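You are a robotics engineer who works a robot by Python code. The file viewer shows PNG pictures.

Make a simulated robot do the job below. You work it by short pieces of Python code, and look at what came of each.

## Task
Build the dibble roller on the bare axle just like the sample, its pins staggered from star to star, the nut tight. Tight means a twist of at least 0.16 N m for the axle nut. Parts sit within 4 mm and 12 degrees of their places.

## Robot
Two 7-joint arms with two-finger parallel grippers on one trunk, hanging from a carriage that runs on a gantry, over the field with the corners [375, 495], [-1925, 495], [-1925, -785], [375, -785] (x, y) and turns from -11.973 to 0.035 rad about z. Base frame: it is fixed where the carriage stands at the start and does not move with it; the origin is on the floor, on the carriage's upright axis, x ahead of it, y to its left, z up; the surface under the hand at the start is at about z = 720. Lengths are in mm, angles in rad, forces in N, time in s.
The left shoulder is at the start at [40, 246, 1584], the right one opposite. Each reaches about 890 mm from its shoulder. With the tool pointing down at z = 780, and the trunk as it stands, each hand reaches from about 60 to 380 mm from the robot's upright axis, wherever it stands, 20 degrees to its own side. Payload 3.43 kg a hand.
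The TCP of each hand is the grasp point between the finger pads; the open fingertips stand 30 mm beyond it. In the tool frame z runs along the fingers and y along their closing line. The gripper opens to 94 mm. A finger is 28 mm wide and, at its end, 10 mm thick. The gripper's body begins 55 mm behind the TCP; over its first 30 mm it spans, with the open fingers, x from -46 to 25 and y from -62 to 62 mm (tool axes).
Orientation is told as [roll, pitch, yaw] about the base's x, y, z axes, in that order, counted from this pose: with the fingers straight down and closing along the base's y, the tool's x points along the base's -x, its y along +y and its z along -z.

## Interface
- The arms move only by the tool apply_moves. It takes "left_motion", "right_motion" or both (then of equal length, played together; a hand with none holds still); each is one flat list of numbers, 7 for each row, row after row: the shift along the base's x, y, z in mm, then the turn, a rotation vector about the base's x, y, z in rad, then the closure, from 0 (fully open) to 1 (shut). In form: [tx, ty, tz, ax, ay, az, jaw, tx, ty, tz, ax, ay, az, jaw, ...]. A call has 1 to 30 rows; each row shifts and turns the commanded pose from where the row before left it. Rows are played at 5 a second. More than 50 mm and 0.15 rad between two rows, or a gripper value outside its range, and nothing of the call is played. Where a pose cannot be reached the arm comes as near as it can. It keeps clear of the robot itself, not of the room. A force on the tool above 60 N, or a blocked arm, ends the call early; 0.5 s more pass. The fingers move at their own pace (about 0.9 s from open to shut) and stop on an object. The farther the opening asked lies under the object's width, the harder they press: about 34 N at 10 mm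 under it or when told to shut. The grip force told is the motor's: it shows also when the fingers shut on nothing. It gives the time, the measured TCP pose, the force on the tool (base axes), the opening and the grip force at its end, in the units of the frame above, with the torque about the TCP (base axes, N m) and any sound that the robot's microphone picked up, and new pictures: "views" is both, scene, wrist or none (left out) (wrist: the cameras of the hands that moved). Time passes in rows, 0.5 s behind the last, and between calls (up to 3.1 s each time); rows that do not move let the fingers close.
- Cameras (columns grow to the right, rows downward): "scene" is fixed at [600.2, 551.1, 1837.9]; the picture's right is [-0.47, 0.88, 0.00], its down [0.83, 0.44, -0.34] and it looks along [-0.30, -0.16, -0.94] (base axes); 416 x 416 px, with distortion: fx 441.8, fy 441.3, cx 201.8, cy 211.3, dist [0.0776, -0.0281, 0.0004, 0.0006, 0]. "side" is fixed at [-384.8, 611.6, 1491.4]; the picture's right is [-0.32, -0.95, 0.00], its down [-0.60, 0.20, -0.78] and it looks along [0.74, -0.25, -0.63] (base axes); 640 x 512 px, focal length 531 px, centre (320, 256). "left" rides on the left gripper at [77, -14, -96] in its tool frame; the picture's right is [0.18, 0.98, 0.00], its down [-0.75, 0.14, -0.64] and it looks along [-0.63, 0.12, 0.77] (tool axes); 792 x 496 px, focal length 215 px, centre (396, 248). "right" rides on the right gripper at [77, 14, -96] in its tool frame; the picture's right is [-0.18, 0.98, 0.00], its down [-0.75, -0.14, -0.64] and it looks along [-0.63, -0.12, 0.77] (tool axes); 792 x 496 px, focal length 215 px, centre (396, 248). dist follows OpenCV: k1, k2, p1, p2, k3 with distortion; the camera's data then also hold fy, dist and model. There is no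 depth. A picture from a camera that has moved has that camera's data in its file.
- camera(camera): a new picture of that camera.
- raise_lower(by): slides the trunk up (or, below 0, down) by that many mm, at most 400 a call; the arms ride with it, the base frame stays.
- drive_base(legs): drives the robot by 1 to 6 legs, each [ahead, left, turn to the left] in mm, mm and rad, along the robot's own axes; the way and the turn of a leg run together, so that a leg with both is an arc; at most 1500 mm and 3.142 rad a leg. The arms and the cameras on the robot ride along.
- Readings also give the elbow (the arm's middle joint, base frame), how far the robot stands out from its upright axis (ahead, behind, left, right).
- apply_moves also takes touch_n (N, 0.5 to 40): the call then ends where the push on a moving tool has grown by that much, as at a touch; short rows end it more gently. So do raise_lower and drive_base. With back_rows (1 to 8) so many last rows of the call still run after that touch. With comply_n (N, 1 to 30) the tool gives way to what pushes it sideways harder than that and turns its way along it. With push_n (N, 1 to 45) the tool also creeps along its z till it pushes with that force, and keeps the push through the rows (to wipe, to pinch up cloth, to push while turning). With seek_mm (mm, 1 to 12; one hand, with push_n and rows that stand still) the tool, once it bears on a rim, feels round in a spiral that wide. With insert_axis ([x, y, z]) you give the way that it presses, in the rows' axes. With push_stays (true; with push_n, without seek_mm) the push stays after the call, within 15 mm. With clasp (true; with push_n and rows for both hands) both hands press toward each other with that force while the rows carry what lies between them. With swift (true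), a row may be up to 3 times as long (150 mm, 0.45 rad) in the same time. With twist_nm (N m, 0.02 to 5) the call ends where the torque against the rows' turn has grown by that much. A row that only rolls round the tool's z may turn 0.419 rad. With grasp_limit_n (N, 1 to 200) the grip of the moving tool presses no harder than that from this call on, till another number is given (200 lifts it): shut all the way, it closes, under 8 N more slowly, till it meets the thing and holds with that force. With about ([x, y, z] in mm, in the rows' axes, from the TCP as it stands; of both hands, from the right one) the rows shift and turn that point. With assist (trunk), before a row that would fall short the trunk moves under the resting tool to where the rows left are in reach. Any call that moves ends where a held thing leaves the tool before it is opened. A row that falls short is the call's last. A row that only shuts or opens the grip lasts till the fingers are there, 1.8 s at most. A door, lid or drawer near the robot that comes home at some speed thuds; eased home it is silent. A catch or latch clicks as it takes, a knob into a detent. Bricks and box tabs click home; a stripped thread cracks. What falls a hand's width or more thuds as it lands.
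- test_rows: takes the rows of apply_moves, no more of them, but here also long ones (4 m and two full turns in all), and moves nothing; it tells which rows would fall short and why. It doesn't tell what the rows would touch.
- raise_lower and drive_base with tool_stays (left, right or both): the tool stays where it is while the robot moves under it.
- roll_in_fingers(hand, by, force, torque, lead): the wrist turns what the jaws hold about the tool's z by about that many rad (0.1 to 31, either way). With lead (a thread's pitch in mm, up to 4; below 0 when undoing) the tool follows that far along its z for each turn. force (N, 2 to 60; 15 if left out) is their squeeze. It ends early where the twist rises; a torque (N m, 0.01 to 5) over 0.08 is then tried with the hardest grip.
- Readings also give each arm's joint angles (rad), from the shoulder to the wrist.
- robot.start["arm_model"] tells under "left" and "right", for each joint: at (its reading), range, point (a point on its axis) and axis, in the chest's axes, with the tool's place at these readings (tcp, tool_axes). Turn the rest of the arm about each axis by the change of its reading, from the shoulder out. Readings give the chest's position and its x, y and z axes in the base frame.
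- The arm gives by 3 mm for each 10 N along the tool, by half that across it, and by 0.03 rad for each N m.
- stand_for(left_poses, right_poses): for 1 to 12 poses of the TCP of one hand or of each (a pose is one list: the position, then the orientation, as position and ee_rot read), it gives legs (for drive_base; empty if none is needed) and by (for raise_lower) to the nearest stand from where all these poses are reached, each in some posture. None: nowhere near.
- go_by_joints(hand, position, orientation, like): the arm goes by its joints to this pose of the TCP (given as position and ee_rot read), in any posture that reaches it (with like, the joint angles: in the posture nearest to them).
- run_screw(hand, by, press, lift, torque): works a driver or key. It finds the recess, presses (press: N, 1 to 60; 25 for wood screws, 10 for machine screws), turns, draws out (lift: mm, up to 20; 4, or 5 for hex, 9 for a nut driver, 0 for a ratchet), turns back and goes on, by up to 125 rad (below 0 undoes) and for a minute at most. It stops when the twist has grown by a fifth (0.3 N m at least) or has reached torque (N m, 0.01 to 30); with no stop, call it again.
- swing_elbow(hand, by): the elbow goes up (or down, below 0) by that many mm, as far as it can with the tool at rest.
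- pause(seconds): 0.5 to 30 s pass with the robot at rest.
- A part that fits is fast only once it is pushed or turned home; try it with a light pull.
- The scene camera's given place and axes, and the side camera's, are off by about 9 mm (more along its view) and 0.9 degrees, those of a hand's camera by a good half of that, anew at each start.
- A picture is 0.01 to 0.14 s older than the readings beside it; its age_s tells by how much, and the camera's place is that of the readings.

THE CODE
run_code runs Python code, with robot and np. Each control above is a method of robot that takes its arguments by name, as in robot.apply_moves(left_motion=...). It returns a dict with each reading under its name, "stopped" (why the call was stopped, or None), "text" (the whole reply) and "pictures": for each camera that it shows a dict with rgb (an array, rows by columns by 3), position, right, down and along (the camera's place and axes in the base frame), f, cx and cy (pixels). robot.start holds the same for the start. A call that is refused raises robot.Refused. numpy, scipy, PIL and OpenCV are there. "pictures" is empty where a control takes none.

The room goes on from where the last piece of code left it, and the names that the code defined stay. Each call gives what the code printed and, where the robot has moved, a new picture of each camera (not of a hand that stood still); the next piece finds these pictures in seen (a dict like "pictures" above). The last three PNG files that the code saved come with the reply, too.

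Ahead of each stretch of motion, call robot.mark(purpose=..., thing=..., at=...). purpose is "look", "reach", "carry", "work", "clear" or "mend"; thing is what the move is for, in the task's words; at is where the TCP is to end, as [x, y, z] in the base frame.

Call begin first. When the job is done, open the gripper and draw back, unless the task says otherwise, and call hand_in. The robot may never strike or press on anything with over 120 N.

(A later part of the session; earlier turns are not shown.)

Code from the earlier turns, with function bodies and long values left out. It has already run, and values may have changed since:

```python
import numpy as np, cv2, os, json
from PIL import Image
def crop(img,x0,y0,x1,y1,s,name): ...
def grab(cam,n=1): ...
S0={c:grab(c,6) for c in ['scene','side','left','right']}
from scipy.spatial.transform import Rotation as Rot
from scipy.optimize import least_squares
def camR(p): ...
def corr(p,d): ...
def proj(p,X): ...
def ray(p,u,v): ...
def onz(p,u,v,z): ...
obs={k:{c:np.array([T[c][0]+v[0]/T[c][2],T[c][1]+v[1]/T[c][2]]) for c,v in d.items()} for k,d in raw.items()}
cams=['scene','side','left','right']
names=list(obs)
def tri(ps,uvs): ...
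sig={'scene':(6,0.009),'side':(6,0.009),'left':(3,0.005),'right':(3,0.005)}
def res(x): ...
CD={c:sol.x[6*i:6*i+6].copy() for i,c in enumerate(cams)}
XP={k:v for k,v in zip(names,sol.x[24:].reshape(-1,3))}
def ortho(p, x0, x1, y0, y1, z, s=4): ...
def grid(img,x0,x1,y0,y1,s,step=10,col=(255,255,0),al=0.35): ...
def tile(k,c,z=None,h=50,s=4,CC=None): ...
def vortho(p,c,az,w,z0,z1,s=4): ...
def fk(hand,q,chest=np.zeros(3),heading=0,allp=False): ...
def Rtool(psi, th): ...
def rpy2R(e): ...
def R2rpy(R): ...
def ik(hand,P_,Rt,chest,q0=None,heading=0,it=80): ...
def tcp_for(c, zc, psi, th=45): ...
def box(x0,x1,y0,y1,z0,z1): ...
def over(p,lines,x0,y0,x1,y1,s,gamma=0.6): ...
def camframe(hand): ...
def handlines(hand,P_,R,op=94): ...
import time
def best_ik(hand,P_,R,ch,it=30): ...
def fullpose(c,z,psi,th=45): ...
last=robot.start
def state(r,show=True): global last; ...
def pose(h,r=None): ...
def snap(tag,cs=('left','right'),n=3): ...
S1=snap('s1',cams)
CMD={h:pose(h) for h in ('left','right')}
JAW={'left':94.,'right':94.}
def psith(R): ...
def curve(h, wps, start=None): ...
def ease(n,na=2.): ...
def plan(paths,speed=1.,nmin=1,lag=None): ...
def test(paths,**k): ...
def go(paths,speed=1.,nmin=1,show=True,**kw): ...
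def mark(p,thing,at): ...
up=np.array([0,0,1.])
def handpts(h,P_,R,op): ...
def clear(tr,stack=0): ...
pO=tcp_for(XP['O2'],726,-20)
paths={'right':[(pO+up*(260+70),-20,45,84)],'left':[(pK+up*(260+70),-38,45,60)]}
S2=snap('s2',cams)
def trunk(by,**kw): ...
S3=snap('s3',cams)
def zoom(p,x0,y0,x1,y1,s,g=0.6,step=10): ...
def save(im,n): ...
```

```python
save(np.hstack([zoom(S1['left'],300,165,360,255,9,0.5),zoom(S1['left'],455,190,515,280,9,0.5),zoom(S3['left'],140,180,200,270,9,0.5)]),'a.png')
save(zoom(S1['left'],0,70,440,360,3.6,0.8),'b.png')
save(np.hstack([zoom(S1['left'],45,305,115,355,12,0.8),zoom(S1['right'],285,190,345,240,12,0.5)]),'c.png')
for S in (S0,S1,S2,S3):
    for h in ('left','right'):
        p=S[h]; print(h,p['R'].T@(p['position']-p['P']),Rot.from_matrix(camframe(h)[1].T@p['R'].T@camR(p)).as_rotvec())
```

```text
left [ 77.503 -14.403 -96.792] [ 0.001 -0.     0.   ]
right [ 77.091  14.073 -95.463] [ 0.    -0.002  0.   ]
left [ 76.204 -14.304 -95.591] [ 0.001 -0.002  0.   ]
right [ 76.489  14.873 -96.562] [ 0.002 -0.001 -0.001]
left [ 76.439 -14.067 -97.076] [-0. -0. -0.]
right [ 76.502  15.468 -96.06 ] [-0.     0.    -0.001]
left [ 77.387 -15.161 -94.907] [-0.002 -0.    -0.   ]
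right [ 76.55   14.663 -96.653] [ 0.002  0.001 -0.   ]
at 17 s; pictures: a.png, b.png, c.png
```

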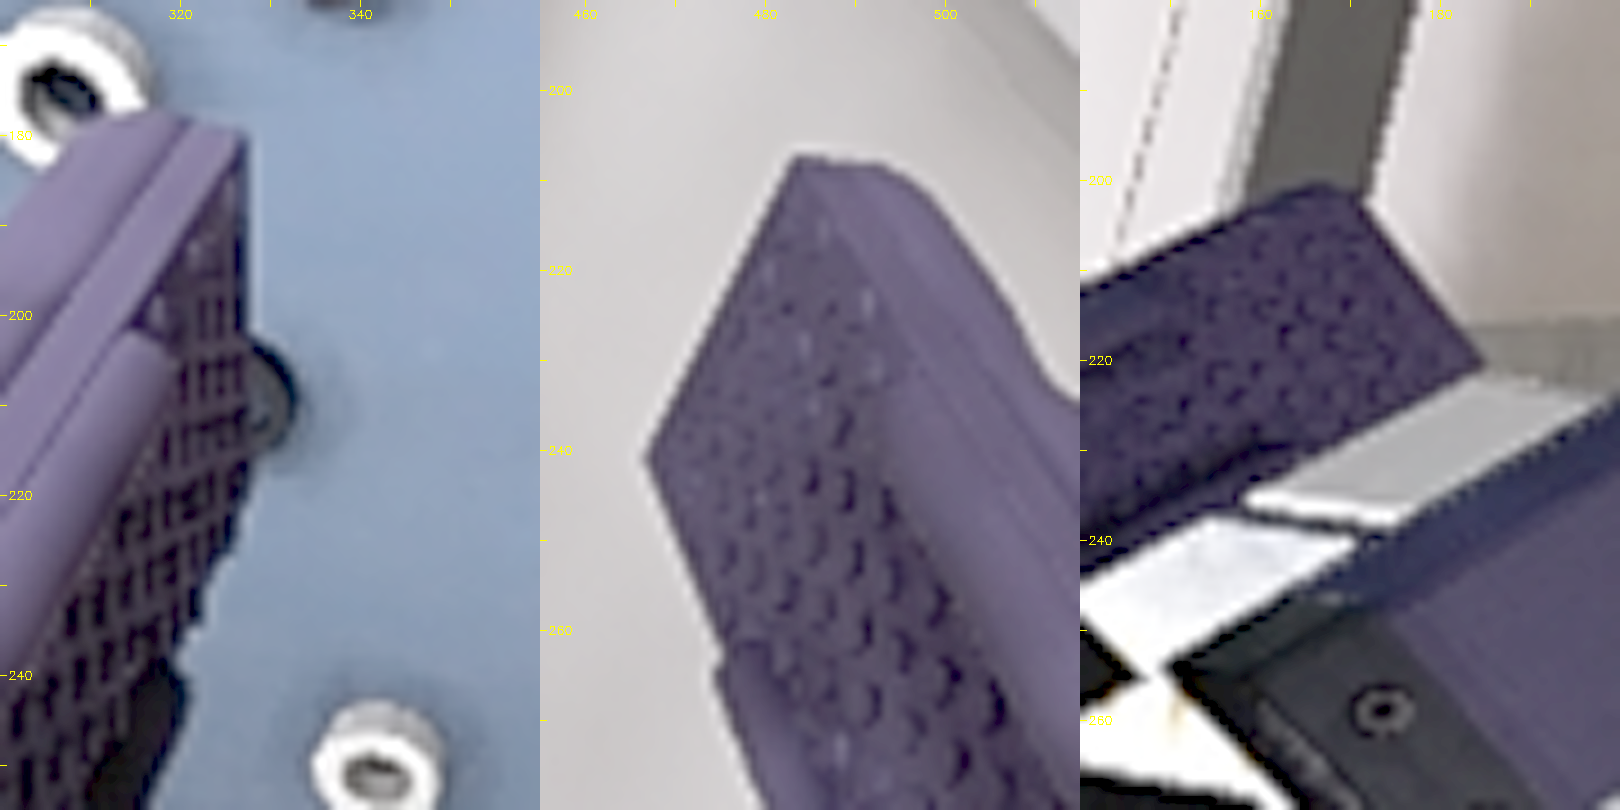

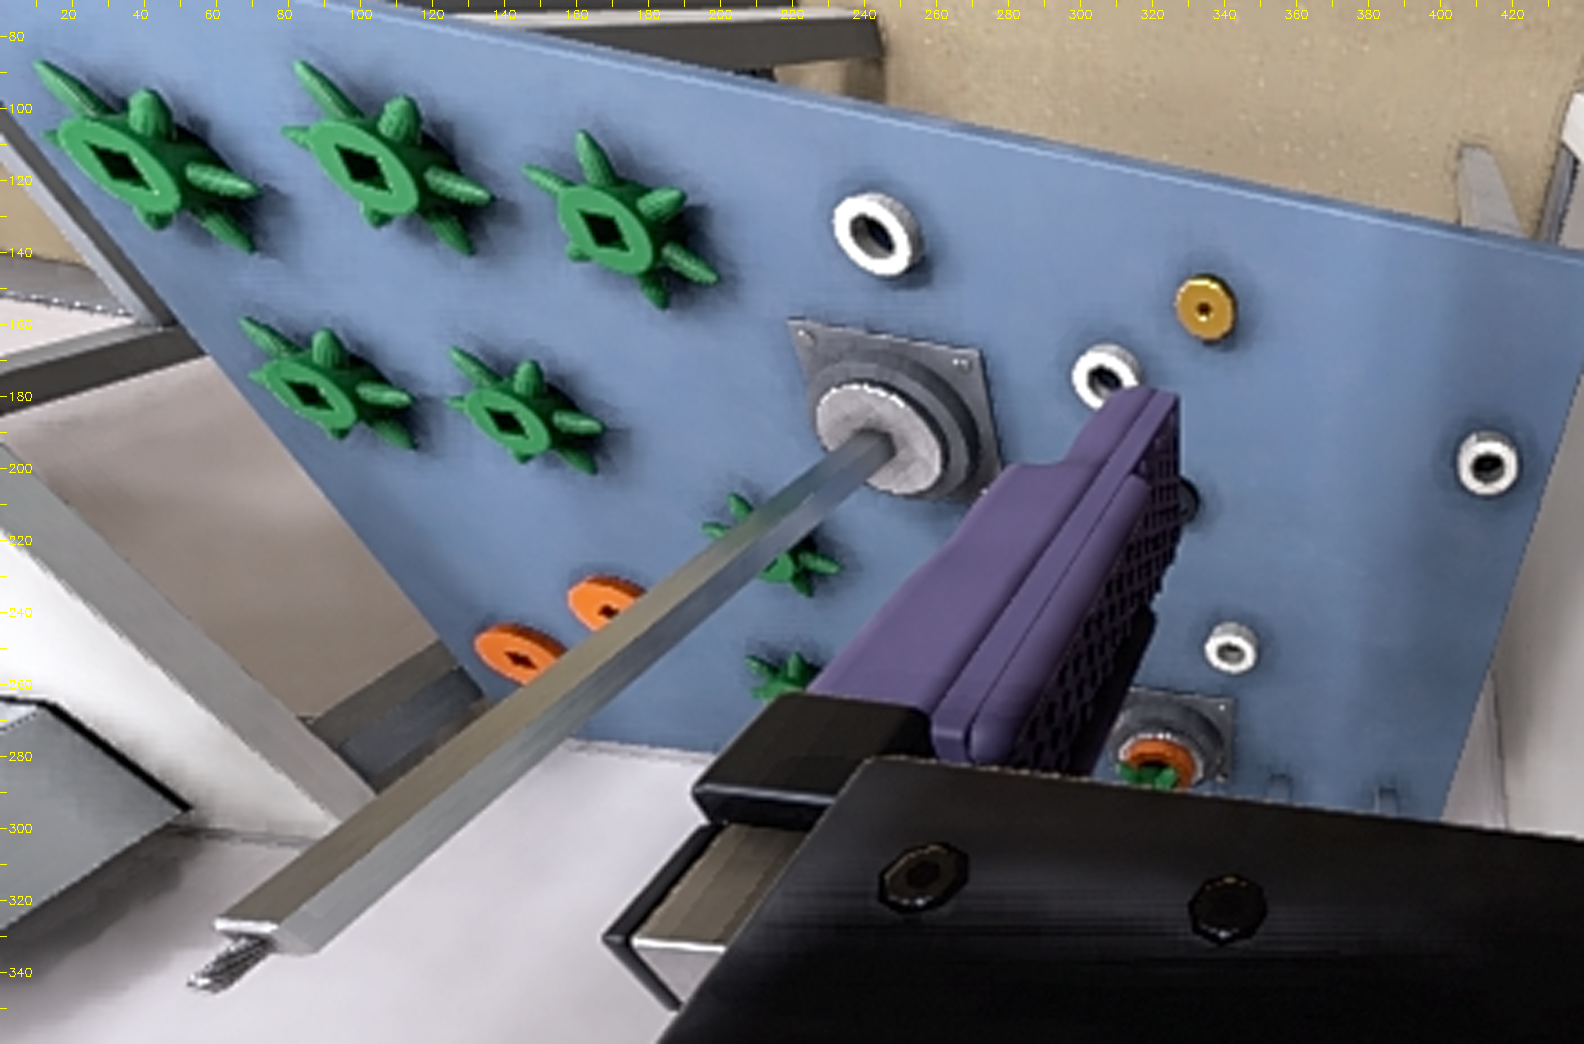

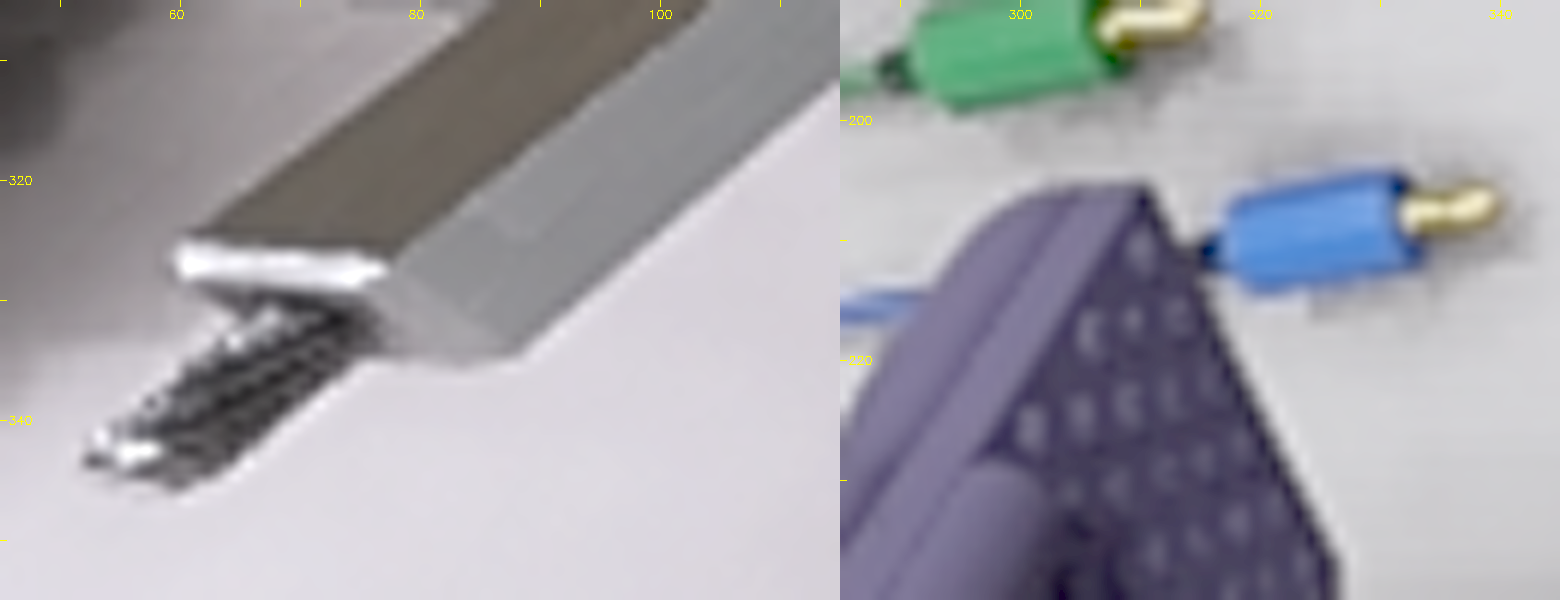

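```python
def fuse(p):
    # mean of the TCP reading and the camera's own reading
    cp,cR=camframe(p['cam']); U,_,Vt=np.linalg.svd(cR); cR=U@Vt
    R2=camR(p)@cR.T; R=Rot.from_matrix([p['R'],R2]).mean().as_matrix()
    return 0.5*(p['P']+p['position']-R@cp),R
def handcam(p,d,e=None):
    cp,cR=camframe(p['cam']); U,_,Vt=np.linalg.svd(cR); cR=U@Vt
    if 'Pf' not in p: p['Pf'],p['Rf']=fuse(p)
    P_,R=p['Pf'],p['Rf']
    if e is not None: P_=P_+e[:3]; R=Rot.from_rotvec(e[3:]).as_matrix()@R
    q=dict(p); q['position']=P_+R@(cp+d[:3]); q['right'],q['down'],q['along']=(R@cR@Rot.from_rotvec(d[3:6]).as_matrix()).T
    q['Pe'],q['Re']=P_,R
    return q
def cam_of(p,CDs=None,e=None):
    CDs=CDs or CD
    return handcam(p,CDs[p['cam']],e) if p['cam'] in('left','right') else corr(p,CDs[p['cam']])
PO=[] # (view, name, uv, sigma)
for k,d in obs.items():
    for c,uv in d.items(): PO.append((S0[c],k,uv,0.4 if k[0] in 'ABCDEFGOW' else 0.7))
def addp(V,x0,y0,s,d,sg=0.4):
    for k,v in d.items(): PO.append((V,k,np.array([x0+v[0]/s,y0+v[1]/s]),sg))
addp(S3['right'],280,20,4.5,dict(O2=(431,371),O1=(257,705),G=(1298,335),c3=(325,819)))
addp(S3['left'],170,40,4.5,dict(K1=(1162,277),G=(680,603),O2=(227,505),O1=(323,638),c3=(495,718)))
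addp(S1['left'],0,70,3.6,dict(A=(119,167),B=(362,167),C=(606,231),D=(309,395),E=(507,422),W1=(873,236),N=(1204,309),W6=(1487,465),W5=(1230,652),O1=(519,660)))
addp(S1['left'],45,305,12,dict(tip=(140,462)),1.0)
FO=[] # (view, hand, side y, side x, uv, opening)
def addf(V,h,x0,y0,s,d,op):
    for (sy,sx),v in d.items(): FO.append((V,h,sy,sx,np.array([x0+v[0]/s,y0+v[1]/s]),op))
addf(S3['right'],'right',280,20,4.5,{(-1,1):(170,827),(-1,-1):(242,975),(1,1):(790,714),(1,-1):(793,893)},84)
addf(S3['left'],'left',170,40,4.5,{(-1,1):(839,654),(1,1):(1296,733),(1,-1):(1231,886)},59.9)
addf(S1['left'],'left',300,165,9,{(-1,1):(246,135)},94)
addf(S1['left'],'left',455,190,9,{(1,1):(795-540,155),(1,-1):(645-540,460)},94)
addf(S1['right'],'right',285,190,12,{(-1,1):(1146-840,185)},94)
addf(S3['left'],'right',140,180,9,{(-1,1):(1357-1080,193),(-1,-1):(1487-1080,365)},84)
HV=[S0['left'],S0['right'],S1['left'],S1['right'],S3['left'],S3['right']]
def unpack(x):
    CDs={c:x[6*i:6*i+6] for i,c in enumerate(cams)}; E=x[24:24+6*len(HV)].reshape(-1,6); fw=x[24+6*len(HV):27+6*len(HV)]
    X=x[27+6*len(HV):].reshape(-1,3); C={id(v):cam_of(v,CDs,e) for v,e in zip(HV,E)}
    for c in('scene','side'): C[id(S0[c])]=cam_of(S0[c],CDs)
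    return CDs,E,fw,X,C
def res(x,det=False):
    CDs,E,fw,X,C=unpack(x); r=[]
    for V,k,uv,sg in PO:
        e=proj(C[id(V)],X[names.index(k)])-uv; r+=list(e/sg)
        if det and abs(e).max()>0.7: print(V['tag'],V['cam'],k,e)
    for V,h,sy,sx,uv,op in FO:
        H=C[id(V)] if V['cam']==h else C[id(S3[h])]
        e=proj(C[id(V)],H['Pe']+H['Re']@np.array([sx*fw[0],sy*(op/2+fw[2]),fw[1]]))-uv; r+=list(e/0.4)
        if det: print('finger',V['tag'],V['cam'],h,sy,sx,e)
    for c in cams: r+=list(CDs[c][:3]/sig[c][0])+list(CDs[c][3:]/sig[c][1])
    r+=list((E/[.35,.35,.35,.0007,.0007,.0007]).ravel())+[(fw[1]-30)/1.0,fw[2]/0.5]
    for g in (['A','B','C','D','E','F','G'],['W1','W2','W3','W4','W5','W6'],['O1','O2'],['K1','K2'],['c1','c2','c3'],['b1','b2','b3','b4','s1','s2','s3']):
        z=np.array([X[names.index(k),2] for k in g]); r+=list((z-z.mean())/0.2)
    return np.array(r)
x0=np.r_[CD['scene'],CD['side'],np.zeros(12),np.zeros(6*len(HV)),12,30,0,np.array([XP[k] for k in names]).ravel()]
sol=least_squares(res,x0,loss='soft_l1',x_scale='jac'); res(sol.x,True)
CDs,E,fw,X,C=unpack(sol.x); print(sol.cost,len(sol.fun)); print(CDs,E,fw)
CD={c:CDs[c].copy() for c in cams}; XP={k:v.copy() for k,v in zip(names,X)}
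for k in names: print(k,XP[k].round(1))
```

```text
s0 right K1 [0.123 0.746]
s0 right c3 [ 1.089 -0.628]
s3 left c3 [ 1.662 -0.007]
finger s3 right right -1 1 [0.129 0.013]
finger s3 right right -1 -1 [-0.083  0.491]
finger s3 right right 1 1 [0.002 0.173]
finger s3 right right 1 -1 [-0.06  -0.833]
finger s3 left left -1 1 [ 0.179 -0.06 ]
finger s3 left left 1 1 [-0.249 -0.026]
finger s3 left left 1 -1 [0.16  0.343]
finger s1 left left -1 1 [-0.164  0.15 ]
finger s1 left left 1 1 [0.035 0.096]
finger s1 left left 1 -1 [-0.024 -0.358]
finger s1 right right -1 1 [ 0.127 -0.307]
finger s3 left right -1 1 [-0.363 -0.635]
finger s3 left right -1 -1 [0.117 0.241]
44.10621673377497 341
{'scene': array([-4.252, -2.997, -2.746,  0.01 ,  0.01 , -0.001]), 'side': array([-1.658, -0.719, -2.655, -0.001, -0.001, -0.007]), 'left': array([-7.215, -3.777,  4.822,  0.003, -0.004, -0.   ]), 'right': array([-7.458,  4.383,  2.035,  0.001, -0.003,  0.004])} [[-0.046  0.064 -0.231 -0.     0.    -0.   ]
 [ 0.063 -0.055 -0.003  0.     0.     0.   ]
 [-0.006  0.002  0.068 -0.     0.     0.   ]
 [ 0.    -0.    -0.    -0.     0.    -0.   ]
 [-0.11   0.004 -0.061 -0.    -0.     0.   ]
 [ 0.101 -0.008  0.196  0.    -0.    -0.   ]] [13.62  29.991  1.451]
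A [249.8 108.7 746. ]
B [228.1 229.4 746. ]
C [237.4 336.4 746. ]
D [369.3 116.2 746. ]
E [366.9 224.5 746. ]
F [445.9 342.3 746. ]
G [592.7 315.5 746. ]
O1 [600.3 103.7 731.7]
O2 [535.4 200.5 731.7]
W1 [217.5 469.  735.5]
W2 [277.6 586.8 735.5]
W3 [443.9 484.4 735.5]
W4 [425.4 557.2 735.5]
W5 [482.9 666.9 735.5]
W6 [289.8 828.9 735.5]
K1 [557.4 459.6 729.2]
K2 [359.7 622.  729.2]
N [223.7 646.2 735.4]
tip [ 329.9  455.6 1096.4]
b1 [285.  409.7 725.6]
b2 [285.7 499.4 725.6]
b3 [376.9 409.5 725.6]
b4 [376.3 499.1 725.6]
c1 [163.3  37.4 719.9]
c2 [163.8 872.2 720. ]
c3 [708.2  37.3 720. ]
s1 [555.5 569.  725.7]
s2 [646.6 569.5 725.7]
s3 [556.6 659.7 725.6]
snut [ 598.7  615.4 1100.8]
at 17 s; pictures: none, as the robot has not moved
```

```python
from scipy.ndimage import map_coordinates, gaussian_filter1d
from scipy.sparse import lil_matrix
def kind(k): return 'S' if k in 'ABCDEFG' else k[0]
DIM={'S':[26,20.5,8.7],'O':[12,30,8.7],'W':[16,18,12],'K':[10,18,12],'N':[16,16,3.5]} # height, radius, half hole
ZT=720.
PART={k:np.r_[XP[k][:2],0.] for k in names if k in 'ABCDEFG' or k[0] in 'OWKN'}
for k,a in dict(A=87,B=82,C=1,D=92,E=90.5,F=-44,G=44,O1=-1,O2=45).items(): PART[k][2]=np.radians(a)
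def edge_model(kd,dim,typ,t):
    # points and tangents in the part's frame (z=0 at its underside)
    h,ro,ri=dim
    if typ in('top','bot') or (typ=='hole' and kd in 'WKN'):
        rr=ri if typ=='hole' else ro; z=0 if typ=='bot' else h
        return np.c_[rr*np.cos(t),rr*np.sin(t),np.full(len(t),z)],np.c_[-np.sin(t),np.cos(t),0*t]
    side=np.floor(t/(np.pi/2)); u=((t/(np.pi/2)-side)*2-1)*0.7; a=side*np.pi/2
    n=np.c_[np.cos(a),np.sin(a),0*a]; tg=np.c_[-np.sin(a),np.cos(a),0*a]
    return n*ri+tg*(u*ri)[:,None]+[0,0,h],tg
def place(X,p,z):
    c,s=np.cos(p[2]),np.sin(p[2]); return np.c_[c*X[:,0]-s*X[:,1]+p[0],s*X[:,0]+c*X[:,1]+p[1],X[:,2]+z]
def find_edges(V,uv,n,rng=1.8,minc=4):
    if 'fl' not in V: V['fl']=V['rgb'].astype(np.float32)
    s=np.arange(-rng-1.5,rng+1.51,0.25); Q=uv[:,None,:]+s[None,:,None]*n[:,None,:]-0.5
    I=np.stack([map_coordinates(V['fl'][...,c],[Q[...,1],Q[...,0]],order=1,mode='nearest') for c in range(3)],-1)
    G=np.linalg.norm(gaussian_filter1d(I,2.0,axis=1,order=1),axis=2)*4
    Gm=np.where(abs(s)<=rng,G,0); i=np.clip(Gm.argmax(1),1,len(s)-2); j=np.arange(len(uv))
    a,b,c=G[j,i-1],G[j,i],G[j,i+1]; off=s[i]+0.25*np.clip(0.5*(a-c)/np.minimum(a-2*b+c,-1e-6),-1,1)
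    H,W=V['rgb'].shape[:2]
    ok=(b>minc)&(b>=a)&(b>=c)&(abs(off)<rng)&(uv[:,0]>3)&(uv[:,0]<W-3)&(uv[:,1]>3)&(uv[:,1]<H-3)
    return uv+off[:,None]*n,ok,b
def normals(Cm,X,Tg):
    uv=proj(Cm,X); d=proj(Cm,X+0.1*Tg)-uv; d/=np.linalg.norm(d,axis=1)[:,None]; return uv,np.c_[-d[:,1],d[:,0]]
def measure(V,Cm,k,p,z=None,types=('top','hole','bot'),rng=1.8):
    z=ZT if z is None else z; kd=kind(k); out=[]
    sc=Cm['f']/np.linalg.norm(Cm['position']-np.r_[p[:2],z])
    for typ in types:
        if typ=='bot' and (sc<0.8 or kd=='S'): continue
        if typ=='hole' and kd=='N': continue
        n=int(np.clip(sc*(DIM[kd][2] if typ=='hole' else DIM[kd][1])*6.28/2/4,3,16))*4
        t=(np.arange(n)+.5)*2*np.pi/n
        if typ=='bot':
            d=Cm['position'][:2]-p[:2]; t=t[np.cos(t+p[2]-np.arctan2(d[1],d[0]))>0.45]
        X,Tg=edge_model(kd,DIM[kd],typ,t); Xw=place(X,p,z); Tw=place(Tg,[0,0,p[2]],0)
        uv,nn=normals(Cm,Xw,Tw); m,ok,b=find_edges(V,uv,nn,rng)
        if ok.sum()>=4: out.append((V,k,typ,t[ok],m[ok],nn[ok]))
    return out
ALLP=list(PART)
VIS=[(S0['scene'],ALLP),(S1['scene'],ALLP),(S0['side'],ALLP),(S0['left'],'A B C D E F G O2 W1 W2 W3 W6 K1 K2 N'.split()),(S0['right'],'D E F O1 W3 W4 W5 K1'.split()),(S1['right'],'D E F O1 W3 W4 W5 K1'.split()),
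     (S1['left'],'A B C D E W1 N W6 W5'.split()),(S3['right'],['O1','O2','G']),(S3['left'],['K1','G','O1','O2','F']),(S2['left'],['O1'])]
HV=[S0['left'],S0['right'],S1['left'],S1['right'],S3['left'],S3['right'],S2['left']]
EV=np.zeros((len(HV),6)); FW=np.array([13.6,30,1.0]); KD='SOWKN'
def pack(): return np.r_[np.ravel([CD[c] for c in cams]),EV.ravel(),FW,ZT,np.ravel([DIM[k] for k in KD]),np.ravel([PART[k] for k in ALLP])]
def unpack2(x):
    CDs={c:x[6*i:6*i+6] for i,c in enumerate(cams)}; i=24+6*len(HV); E=x[24:i].reshape(-1,6); fw=x[i:i+3]; zt=x[i+3]
    dm=dict(zip(KD,x[i+4:i+19].reshape(5,3))); pp=dict(zip(ALLP,x[i+19:].reshape(-1,3)))
    C={id(v):cam_of(v,CDs,e) for v,e in zip(HV,E)}
    for V,_ in VIS:
        if id(V) not in C: C[id(V)]=cam_of(V,CDs)
    return CDs,E,fw,zt,dm,pp,C
def res2(x,det=False):
    CDs,E,fw,zt,dm,pp,C=unpack2(x); r=[]
    for V,k,typ,t,m,nn in EO:
        X,_=edge_model(kind(k),dm[kind(k)],typ,t); e=((proj(C[id(V)],place(X,pp[k],zt))-m)*nn).sum(1)
        w=0.3*(1.4 if V['cam'] in('scene','right') and V['tag'] in('s0','s1') else 1)
        e2=e-e.mean()*(1-1/np.sqrt(1+len(e)*(0.2/w)**2)); r.append(e2/w)
        if det and V['tag']=='s3': print(V['cam'],k,typ,len(e),'mean %.2f sd %.2f'%(e.mean(),e.std()))
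    for V,h,sy,sx,uv,op in FO:
        H=C[id(V)] if V['cam']==h else C[id(S3[h])]
        e=proj(C[id(V)],H['Pe']+H['Re']@np.array([sx*fw[0],sy*(op/2+fw[2]),fw[1]]))-uv; r.append(e/0.4)
        if det: print('finger',V['tag'],V['cam'],h,sy,sx,e)
    for c in cams: r.append(np.r_[CDs[c][:3]/(sig[c][0]*1.5),CDs[c][3:]/sig[c][1]]*0.7)
    r.append((E/[.35,.35,.35,.0007,.0007,.0007]).ravel()); r.append([(fw[1]-30)/1.0,fw[2]/2,(dm['N'][2]-3.5)]+[pp[k][2] for k in ALLP if k[0] in 'WKN'])
    return np.concatenate(r)
def refit(n=2):
    global EO,CD,EV,FW,ZT,DIM,PART,sol
    for it in range(n):
        C=unpack2(pack())[-1]; EO=[]
        for V,ks in VIS:
            for k in ks: EO+=measure(V,C[id(V)],k,PART[k],rng=2.2 if it==0 else 1.4)
        sol=least_squares(res2,pack(),loss='soft_l1',x_scale='jac',max_nfev=12)
        CDs,EV,FW,ZT,dm,pp,C=unpack2(sol.x.copy()); CD=CDs; DIM=dm; PART=pp; print(sol.cost,len(sol.fun))
t0=time.time(); refit(); res2(pack(),True); print(time.time()-t0)
sd=np.sqrt(np.diag(np.linalg.inv(sol.jac.T@sol.jac)))
print(CD,EV,FW,ZT,DIM,sep='\n'); print('sd',sd[12:24],sd[24+6*len(HV):24+6*len(HV)+19])
for k in ALLP: print(k,PART[k][:2].round(2),np.degrees(PART[k][2]).round(1))
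```

```text
1330.2680695094427 3718
734.9323575158264 3863
right O1 top 64 mean -0.28 sd 0.13
right O1 hole 20 mean 0.12 sd 0.14
right O2 top 64 mean -0.33 sd 0.14
right O2 hole 28 mean -0.00 sd 0.19
right O2 bot 22 mean 0.15 sd 0.30
right G top 59 mean 0.13 sd 0.47
right G hole 24 mean 0.13 sd 0.47
left K1 top 14 mean -0.58 sd 0.84
left K1 hole 44 mean 0.01 sd 0.31
left K1 bot 15 mean -0.22 sd 0.46
left G top 47 mean 0.16 sd 0.36
left G hole 20 mean 0.15 sd 0.34
left O1 top 38 mean -0.17 sd 0.20
left O1 hole 9 mean -0.16 sd 0.27
left O2 top 52 mean -0.18 sd 0.15
left O2 hole 12 mean 0.09 sd 0.17
left F top 47 mean 0.10 sd 0.40
left F hole 24 mean -0.04 sd 0.20
finger s3 right right -1 1 [0.111 0.155]
finger s3 right right -1 -1 [-0.083  0.612]
finger s3 right right 1 1 [ 0.065 -0.037]
finger s3 right right 1 -1 [ 0.041 -1.073]
finger s3 left left -1 1 [ 0.267 -0.054]
finger s3 left left 1 1 [-0.434 -0.058]
finger s3 left left 1 -1 [0.037 0.259]
finger s1 left left -1 1 [-0.265  0.121]
finger s1 left left 1 1 [0.066 0.104]
finger s1 left left 1 -1 [ 0.046 -0.403]
finger s1 right right -1 1 [ 0.041 -0.134]
finger s3 left right -1 1 [-0.166 -0.352]
finger s3 left right -1 -1 [0.237 0.332]
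119.65990328788757
{'scene': array([-13.853,   2.537,  -3.845,   0.015,   0.018,  -0.001]), 'side': array([-1.837, -2.706,  0.534, -0.002, -0.002, -0.005]), 'left': array([-7.684, -3.382,  5.434,  0.003, -0.006, -0.001]), 'right': array([-8.165,  3.826,  2.649,  0.003, -0.002,  0.007])}
[[-0.194  0.275 -0.036  0.     0.    -0.   ]
 [ 0.071 -1.011  0.034 -0.    -0.    -0.   ]
 [ 0.416 -0.122 -0.226 -0.     0.     0.001]
 [-0.4   -0.331 -0.052 -0.     0.    -0.   ]
 [-0.091  0.532 -0.01   0.    -0.001 -0.   ]
 [ 0.414  0.34   0.319  0.    -0.     0.   ]
 [-0.095 -0.063  0.015 -0.     0.    -0.   ]]
[13.494 29.745  1.135]
719.7136867373423
{'S': array([26.   , 20.847,  8.486]), 'O': array([12.194, 28.833,  8.444]), 'W': array([16.836, 18.717, 11.371]), 'K': array([10.153, 19.089, 12.304]), 'N': array([16.059, 15.74 ,  3.5  ])}
sd [0.303 0.193 0.575 0.001 0.001 0.001 0.299 0.184 0.609 0.001 0.001 0.001] [0.141 0.654 0.177 0.583 0.163 0.063 0.069 0.147 0.082 0.118 0.212 0.539 0.336 0.17  2.26  1.456 0.312 0.429 1.   ]
A [251.11 108.24] 84.9
B [229.44 229.45] 79.9
C [238.66 336.07] 1.8
D [370.45 115.99] 91.5
E [368.02 224.35] 90.2
F [447.42 342.41] -43.4
G [594.09 315.48] 45.0
O1 [601.53 104.17] -2.2
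O2 [536.73 200.82] 46.8
W1 [219.08 468.96] -4.4
W2 [279.42 587.08] -2.3
W3 [445.22 484.41] 2.3
W4 [426.99 557.31] -1.5
W5 [484.67 666.67] -0.1
W6 [291.6  828.67] -1.7
K1 [558.61 459.42] -2.0
K2 [361.24 621.73] 6.6
N [224.7  645.97] 3.3
at 17 s; pictures: none, as the robot has not moved
```

```python
ZT=719.8
DIM={'S':np.array([26,21,8.5]),'O':np.array([12,29,8.5]),'W':np.array([16,18,12.]),'K':np.array([10,18,12.]),'N':np.array([16,16,3.5])}
def partlines(k,p,z,col=(255,255,0)):
    kd=kind(k); h,ro,ri=DIM[kd]; t=np.linspace(0,2*np.pi,73); L=[]
    for zz in (0,h): L.append(np.c_[ro*np.cos(t),ro*np.sin(t),0*t+zz])
    if kd in 'SO': L.append(np.array([[ri,ri,h],[-ri,ri,h],[-ri,-ri,h],[ri,-ri,h],[ri,ri,h]]))
    else: L.append(np.c_[ri*np.cos(t),ri*np.sin(t),0*t+h])
    if kd=='S':
        for a in np.arange(6)*np.pi/3: L.append(np.array([[21*np.cos(a),21*np.sin(a),13],[45*np.cos(a),45*np.sin(a),13]]))
    return [(place(l,p,z),col) for l in L]
def around(Cm,X,lines,r=55,s=7,g=0.5):
    u,v=proj(Cm,X).astype(int); H,W=Cm['rgb'].shape[:2]
    x0=int(np.clip(u-r,0,W-2*r)); y0=int(np.clip(v-r,0,H-2*r))
    return over(Cm,lines,x0,y0,x0+2*r,y0+2*r,s,g)
cl,cr=cam_of(S3['left']),cam_of(S3['right'])
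save(np.hstack([around(cl,np.r_[PART['K1'][:2],725],partlines('K1',PART['K1'],ZT)),around(cr,np.r_[PART['O2'][:2],725],partlines('O2',PART['O2'],ZT))]),'a.png')
save(np.hstack([around(cl,np.r_[PART['G'][:2],735],partlines('G',PART['G'],ZT)),around(cr,np.r_[PART['G'][:2],735],partlines('G',PART['G'],ZT),r=110,s=3.5)]),'b.png')
def fitpart(Vs,k,p,z=None,types=('top','hole','bot'),freez=False,pr=True,it=3,rng0=2.5):
    z=ZT if z is None else z; x=np.r_[p,z]; Cs=[cam_of(V) for V in Vs]; kd=kind(k); x00=x.copy()
    for i in range(it):
        M=[(Cm,m) for V,Cm in zip(Vs,Cs) for m in measure(V,Cm,k,x[:3],x[3],types,rng=rng0 if i==0 else 1.5)]
        def f(y,raw=False):
            r=[]
            for Cm,(V,_,typ,t,m,nn) in M:
                e=((proj(Cm,place(edge_model(kd,DIM[kd],typ,t)[0],y[:3],y[3]))-m)*nn).sum(1)
                r.append(e if raw else (e-0.6*e.mean())/0.25)
            if raw: return r
            return np.r_[np.concatenate(r),(y[3]-z)/(3 if freez else 0.01),(y[2]-p[2])/(0.2 if kd in 'SO' else 1e-4),(y[:2]-x00[:2])/10]
        x=least_squares(f,x,loss='cauchy',x_scale=[1,1,.05,1]).x
    if pr: print(k,'fit',x[:2].round(2),'yaw %.1f z %.1f'%(np.degrees(x[2]),x[3]),'shift',(x[:2]-p[:2]).round(2),[(m[2],len(e),round(float(e.mean()),2),round(float(e.std()),2)) for (_,m),e in zip(M,f(x,True))])
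    return x
fitpart([S3['left']],'K1',PART['K1']); fitpart([S3['right']],'O2',PART['O2']); fitpart([S3['right']],'O2',PART['O2'],freez=True);
```

```text
K1 fit [558.39 458.88] yaw -2.0 z 719.8 shift [-0.22 -0.54] [('top', 63, -0.01, 0.53), ('hole', 44, 0.01, 0.39), ('bot', 22, -0.95, 0.22)]
O2 fit [536.15 200.54] yaw 47.0 z 719.8 shift [-0.59 -0.28] [('top', 64, -0.06, 0.15), ('hole', 28, 0.08, 0.19), ('bot', 22, 0.26, 0.32)]
O2 fit [536.24 200.49] yaw 47.0 z 719.7 shift [-0.5  -0.32] [('top', 64, -0.08, 0.15), ('hole', 28, 0.08, 0.19), ('bot', 22, 0.22, 0.32)]
at 17 s; pictures: a.png, b.png
```

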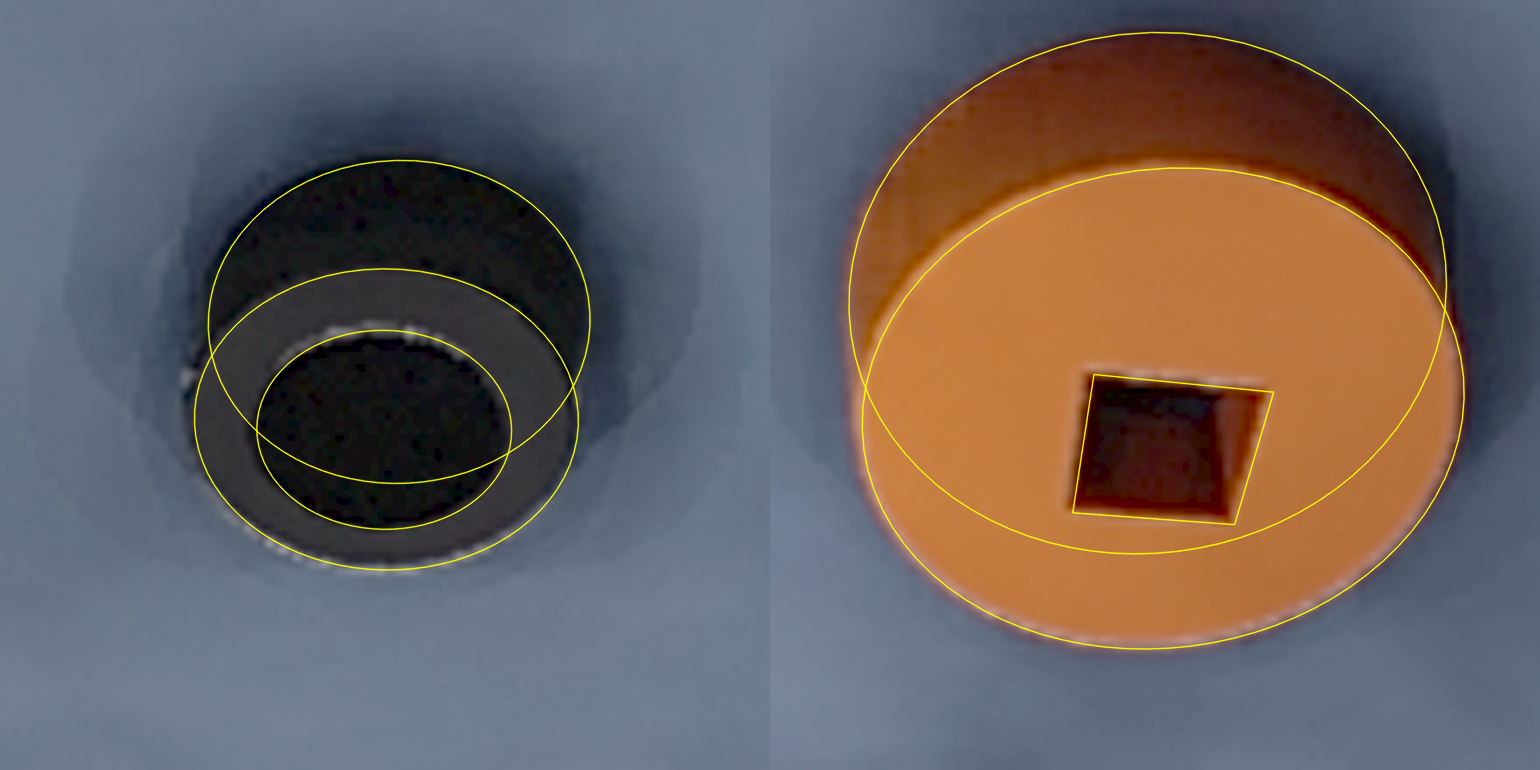

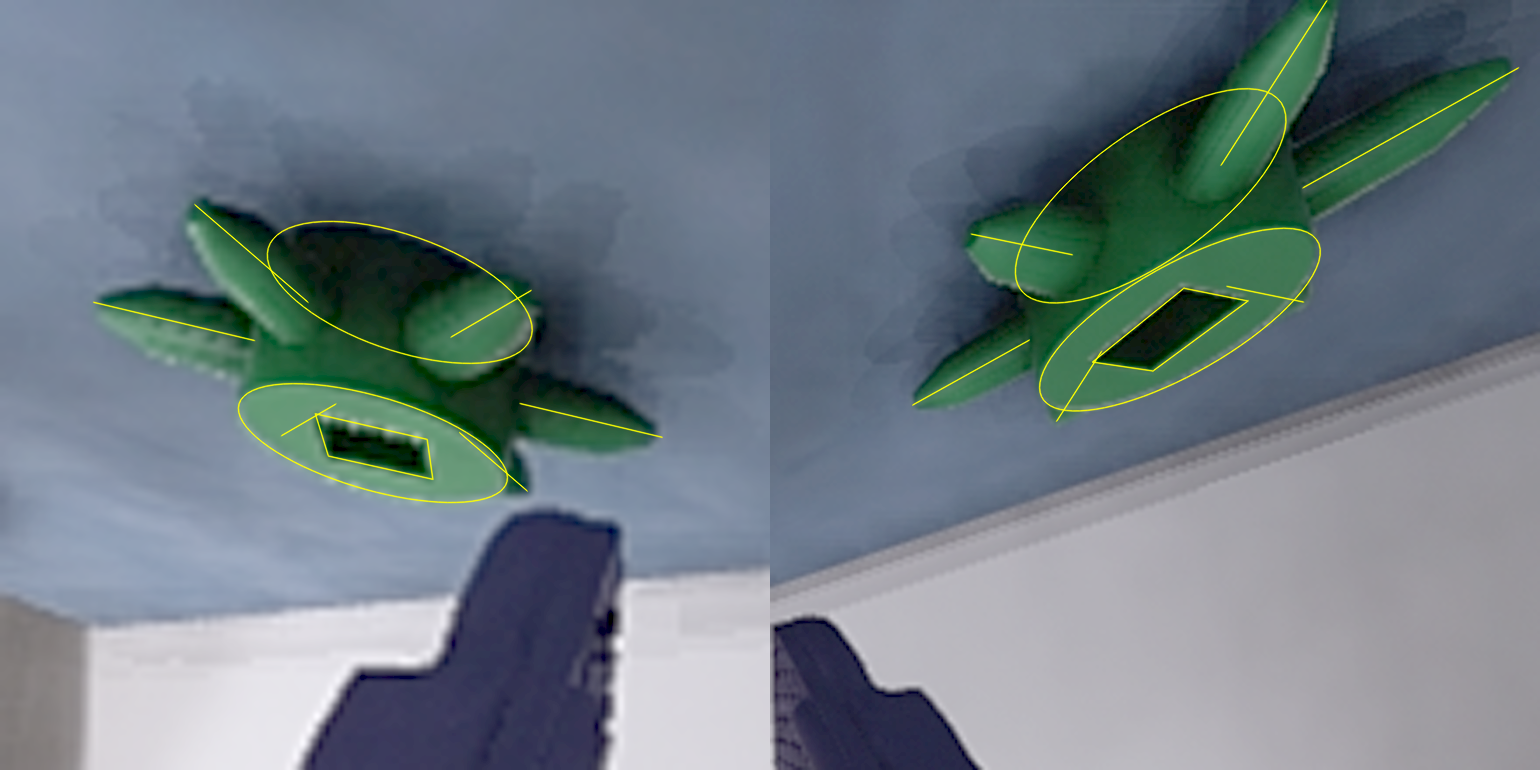

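```python
def sync(V):
    for h in V:
        if h in CMD:
            C=cam_of(V[h]); CMD[h]=(C['Pe'].copy(),C['Re'].copy())
def grip(ops,extra=0):
    m={h+'_motion':[0,0,0,0,0,0,float(np.clip(1-o/94,0,1))]*(1+extra) for h,o in ops.items()}
    r=state(robot.apply_moves(**m))
    for h,o in ops.items(): JAW[h]=o
    return r
sync(S3)
pk=fitpart([S3['left']],'K1',PART['K1'],types=('top','hole')); po=fitpart([S3['right']],'O2',PART['O2'])
pK=tcp_for(pk,ZT+1.5,-38); pO=tcp_for(po,ZT+1.5,-20)
mark('reach','orange end disc (right hand) and black ring (left hand)',pO)
r=go({'left':[(pK,-38,45,60)],'right':[(pO,-20,45,84)]},speed=0.45)
S4=snap('s4',('left','right','scene'))
pk=fitpart([S4['left']],'K1',pk[:3],types=('top','hole','bot')); po=fitpart([S4['right']],'O2',po[:3])
def inhand(V,x):
    C=cam_of(V); psi,th=psith(C['Re']); a=np.radians(psi); d=np.r_[x[:2],x[3]]-C['Pe']
    return np.array([d[0]*np.cos(a)+d[1]*np.sin(a),-d[0]*np.sin(a)+d[1]*np.cos(a),d[2],np.degrees(x[2])-psi])
print(inhand(S4['left'],pk),inhand(S4['right'],po))
cl,cr=cam_of(S4['left']),cam_of(S4['right'])
save(np.hstack([around(cl,np.r_[pk[:2],725],partlines('K1',pk,ZT),r=75,s=5),around(cr,np.r_[po[:2],725],partlines('O2',po,ZT),r=75,s=5)]),'a.png')
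```

```text
K1 fit [558.46 458.9 ] yaw -2.0 z 719.8 shift [-0.15 -0.52] [('top', 62, 0.01, 0.52), ('hole', 44, 0.0, 0.36)]
O2 fit [536.15 200.54] yaw 47.0 z 719.8 shift [-0.59 -0.28] [('top', 64, -0.06, 0.15), ('hole', 28, 0.08, 0.19), ('bot', 22, 0.26, 0.32)]
t=19.0 stopped=None
  left [549.1, 466.3, 752.4] [0.006, -0.789, -0.666] F [0.5, 0.7, -1.4] T [0.01, -0.02, 0.04] open 59.8 0.0 q [0.752, -0.208, -0.007, 0.227, -0.253, -0.29, -0.407] el [166.2, 642.6, 1101.6]
  right [524.8, 205.7, 752.5] [0.001, -0.788, -0.348] F [0.3, 0.6, -0.1] T [0.04, 0.02, -0.03] open 84.1 0.1 q [0.351, 0.003, -0.204, 0.935, 0.372, -0.55, 0.248] el [63.2, 226.6, 1016.4]
  chest [-120.2, 467.2, 1325.1]
   left reading-cmd [-0.4  0.4 -0. ] [ 0.001 -0.005  0.002]
   right reading-cmd [-0.7  1.3  0.1] [-0.    -0.003  0.002]
  TEXT: ["left joints allow a turn about the tool's z of: [2.793, -1.571]", "right joints allow a turn about the tool's z of: [1.047, -5.934]"]
K1 fit [558.01 459.73] yaw -2.0 z 719.8 shift [-0.45  0.83] [('top', 34, 0.01, 0.76), ('hole', 35, 0.36, 0.68), ('bot', 7, -0.35, 1.03)]
O2 fit [535.79 201.12] yaw 46.8 z 719.8 shift [-0.36  0.58] [('top', 64, -0.05, 0.24), ('hole', 40, 0.12, 0.13), ('bot', 12, 0.38, 0.57)]
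[ 10.961   0.994 -32.261  35.963] [ 11.959  -0.798 -32.451  66.714]
at 19 s; pictures: scene, right, left, side, a.png
```

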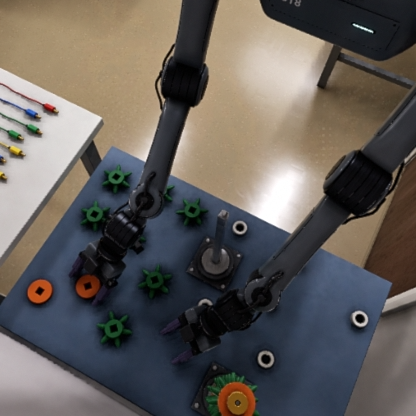

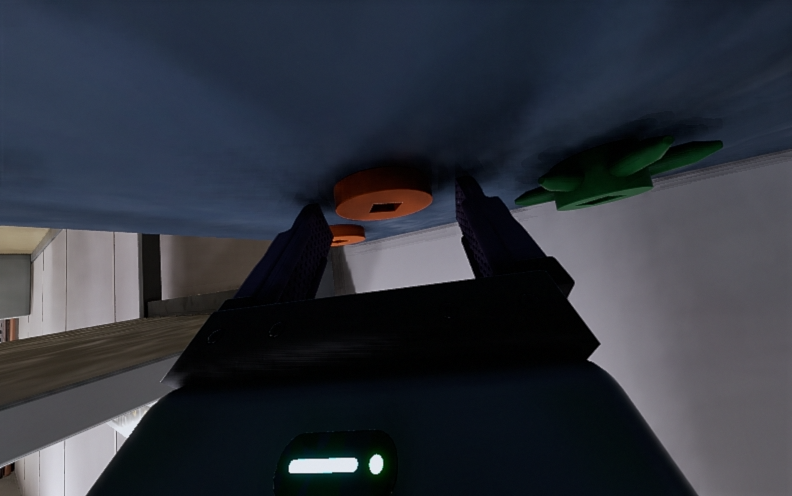

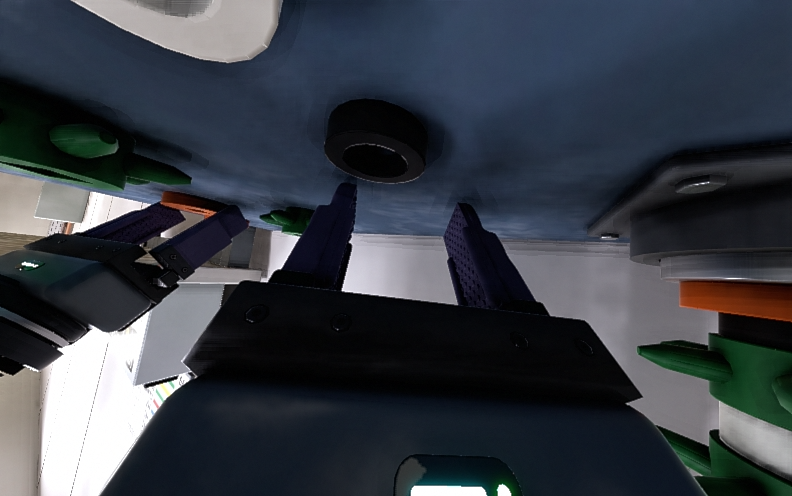

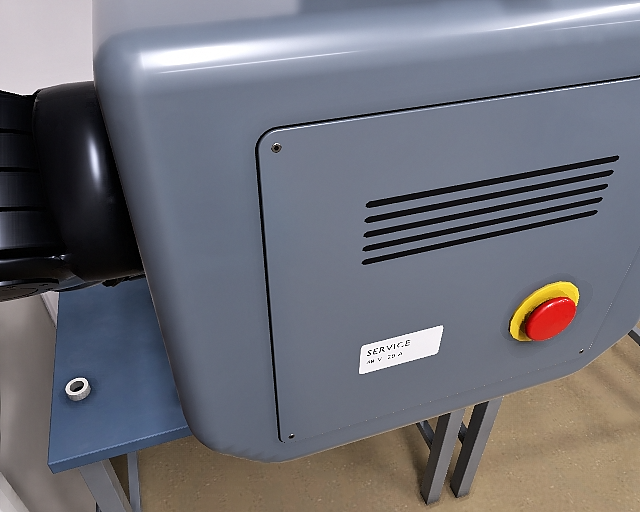

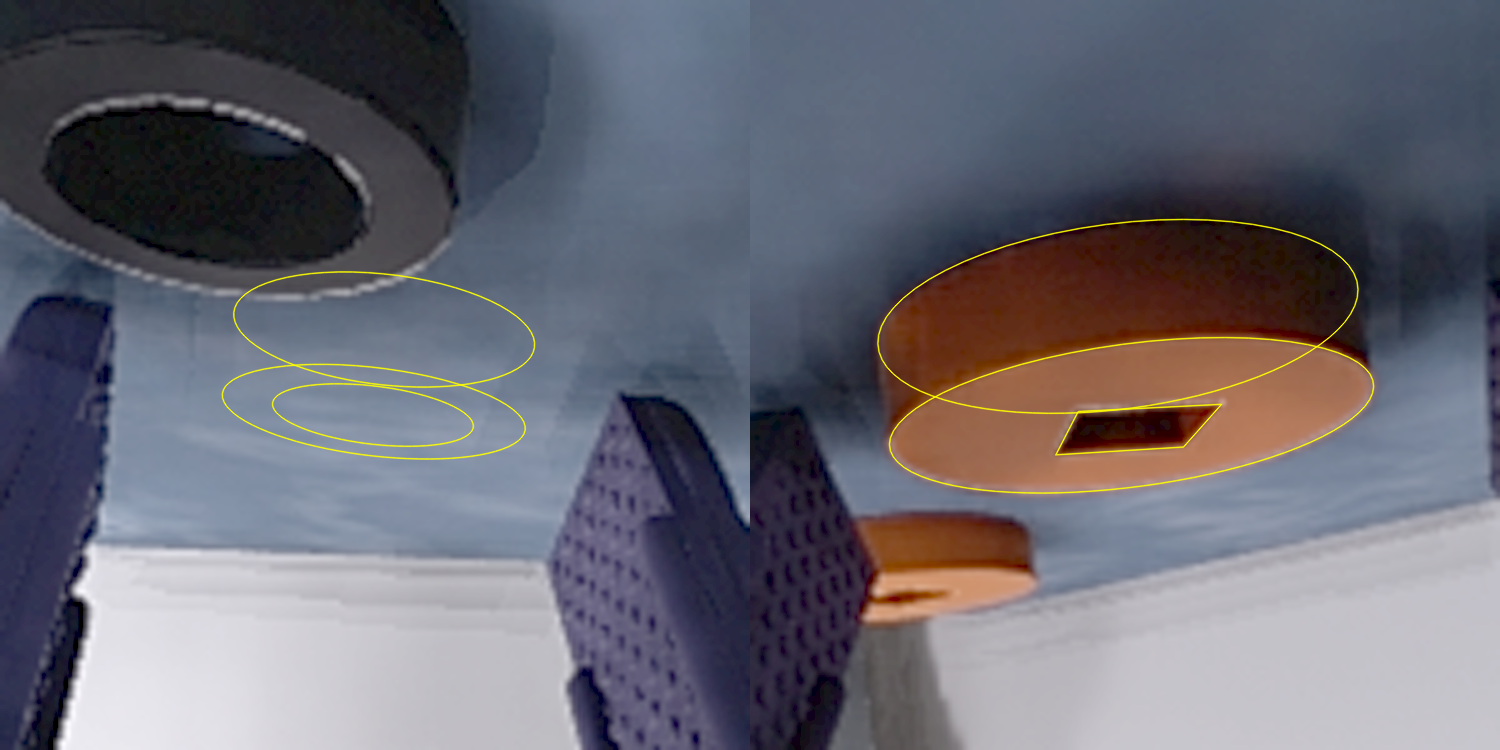

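```python
print(last['text'])
g=onz(cl,375.5,163,ZT+10); print(g,cl['position'])
pk2=fitpart([S4['left']],'K1',np.r_[g[:2],0],freez=True,rng0=4,it=4)
print(inhand(S4['left'],pk2))
save(over(cl,partlines('K1',pk2,pk2[3])+partlines('W3',PART['W3'],ZT)+partlines('F',PART['F'],ZT)+partlines('G',PART['G'],ZT),0,0,792,300,2,0.5),'a.png')
cs=cam_of(S4['scene'])
save(np.hstack([over(cam_of(S3['scene']),partlines('K1',PART['K1'],ZT),130,270,280,400,5,0.5),over(cs,partlines('K1',PART['K1'],ZT)+partlines('K1',pk2,ZT,(255,0,0)),130,270,280,400,5,0.5)]),'b.png')
```

```text
clock: 19.0
left_position: [549.1, 466.3, 752.4]
left_ee_rot: [0.006, -0.789, -0.666]
left_ft_force: [0.5, 0.7, -1.4]
left_ft_torque: [0.01, -0.02, 0.04]
left_opening: 59.8
left_finger_force: 0.0
left_joint angles: [0.752, -0.208, -0.007, 0.227, -0.253, -0.29, -0.407]
left_elbow: [166.2, 642.6, 1101.6]
right_position: [524.8, 205.7, 752.5]
right_ee_rot: [0.001, -0.788, -0.348]
right_ft_force: [0.3, 0.6, -0.1]
right_ft_torque: [0.04, 0.02, -0.03]
right_opening: 84.1
right_finger_force: 0.1
right_joint angles: [0.351, 0.003, -0.204, 0.935, 0.372, -0.55, 0.248]
right_elbow: [63.2, 226.6, 1016.4]
left joints allow a turn about the tool's z of: [2.793, -1.571]
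right joints allow a turn about the tool's z of: [1.047, -5.934]
trunk travel left (down, up): [-477.0, 304.0]
robot x, y, heading: [-116.5, 464.6, 0.004]
stands out: [717.0, 94.0, 314.0, 321.0]
chest position: [-120.2, 467.2, 1325.1]
chest axes: [[1.0, 0.0, -0.0001], [0.0, 1.0, 0.0], [0.0001, 0.0, 1.0]]
[506.79  472.783 729.8  ] [448.862 521.539 766.557]
K1 fit [507.06 472.67] yaw -0.0 z 719.9 shift [ 0.27 -0.11] [('top', 54, 0.72, 0.73), ('hole', 62, 0.44, 0.37), ('bot', 22, -0.18, 0.4)]
[-37.171 -20.146 -32.126  37.969]
at 19 s; pictures: a.png, b.png
```

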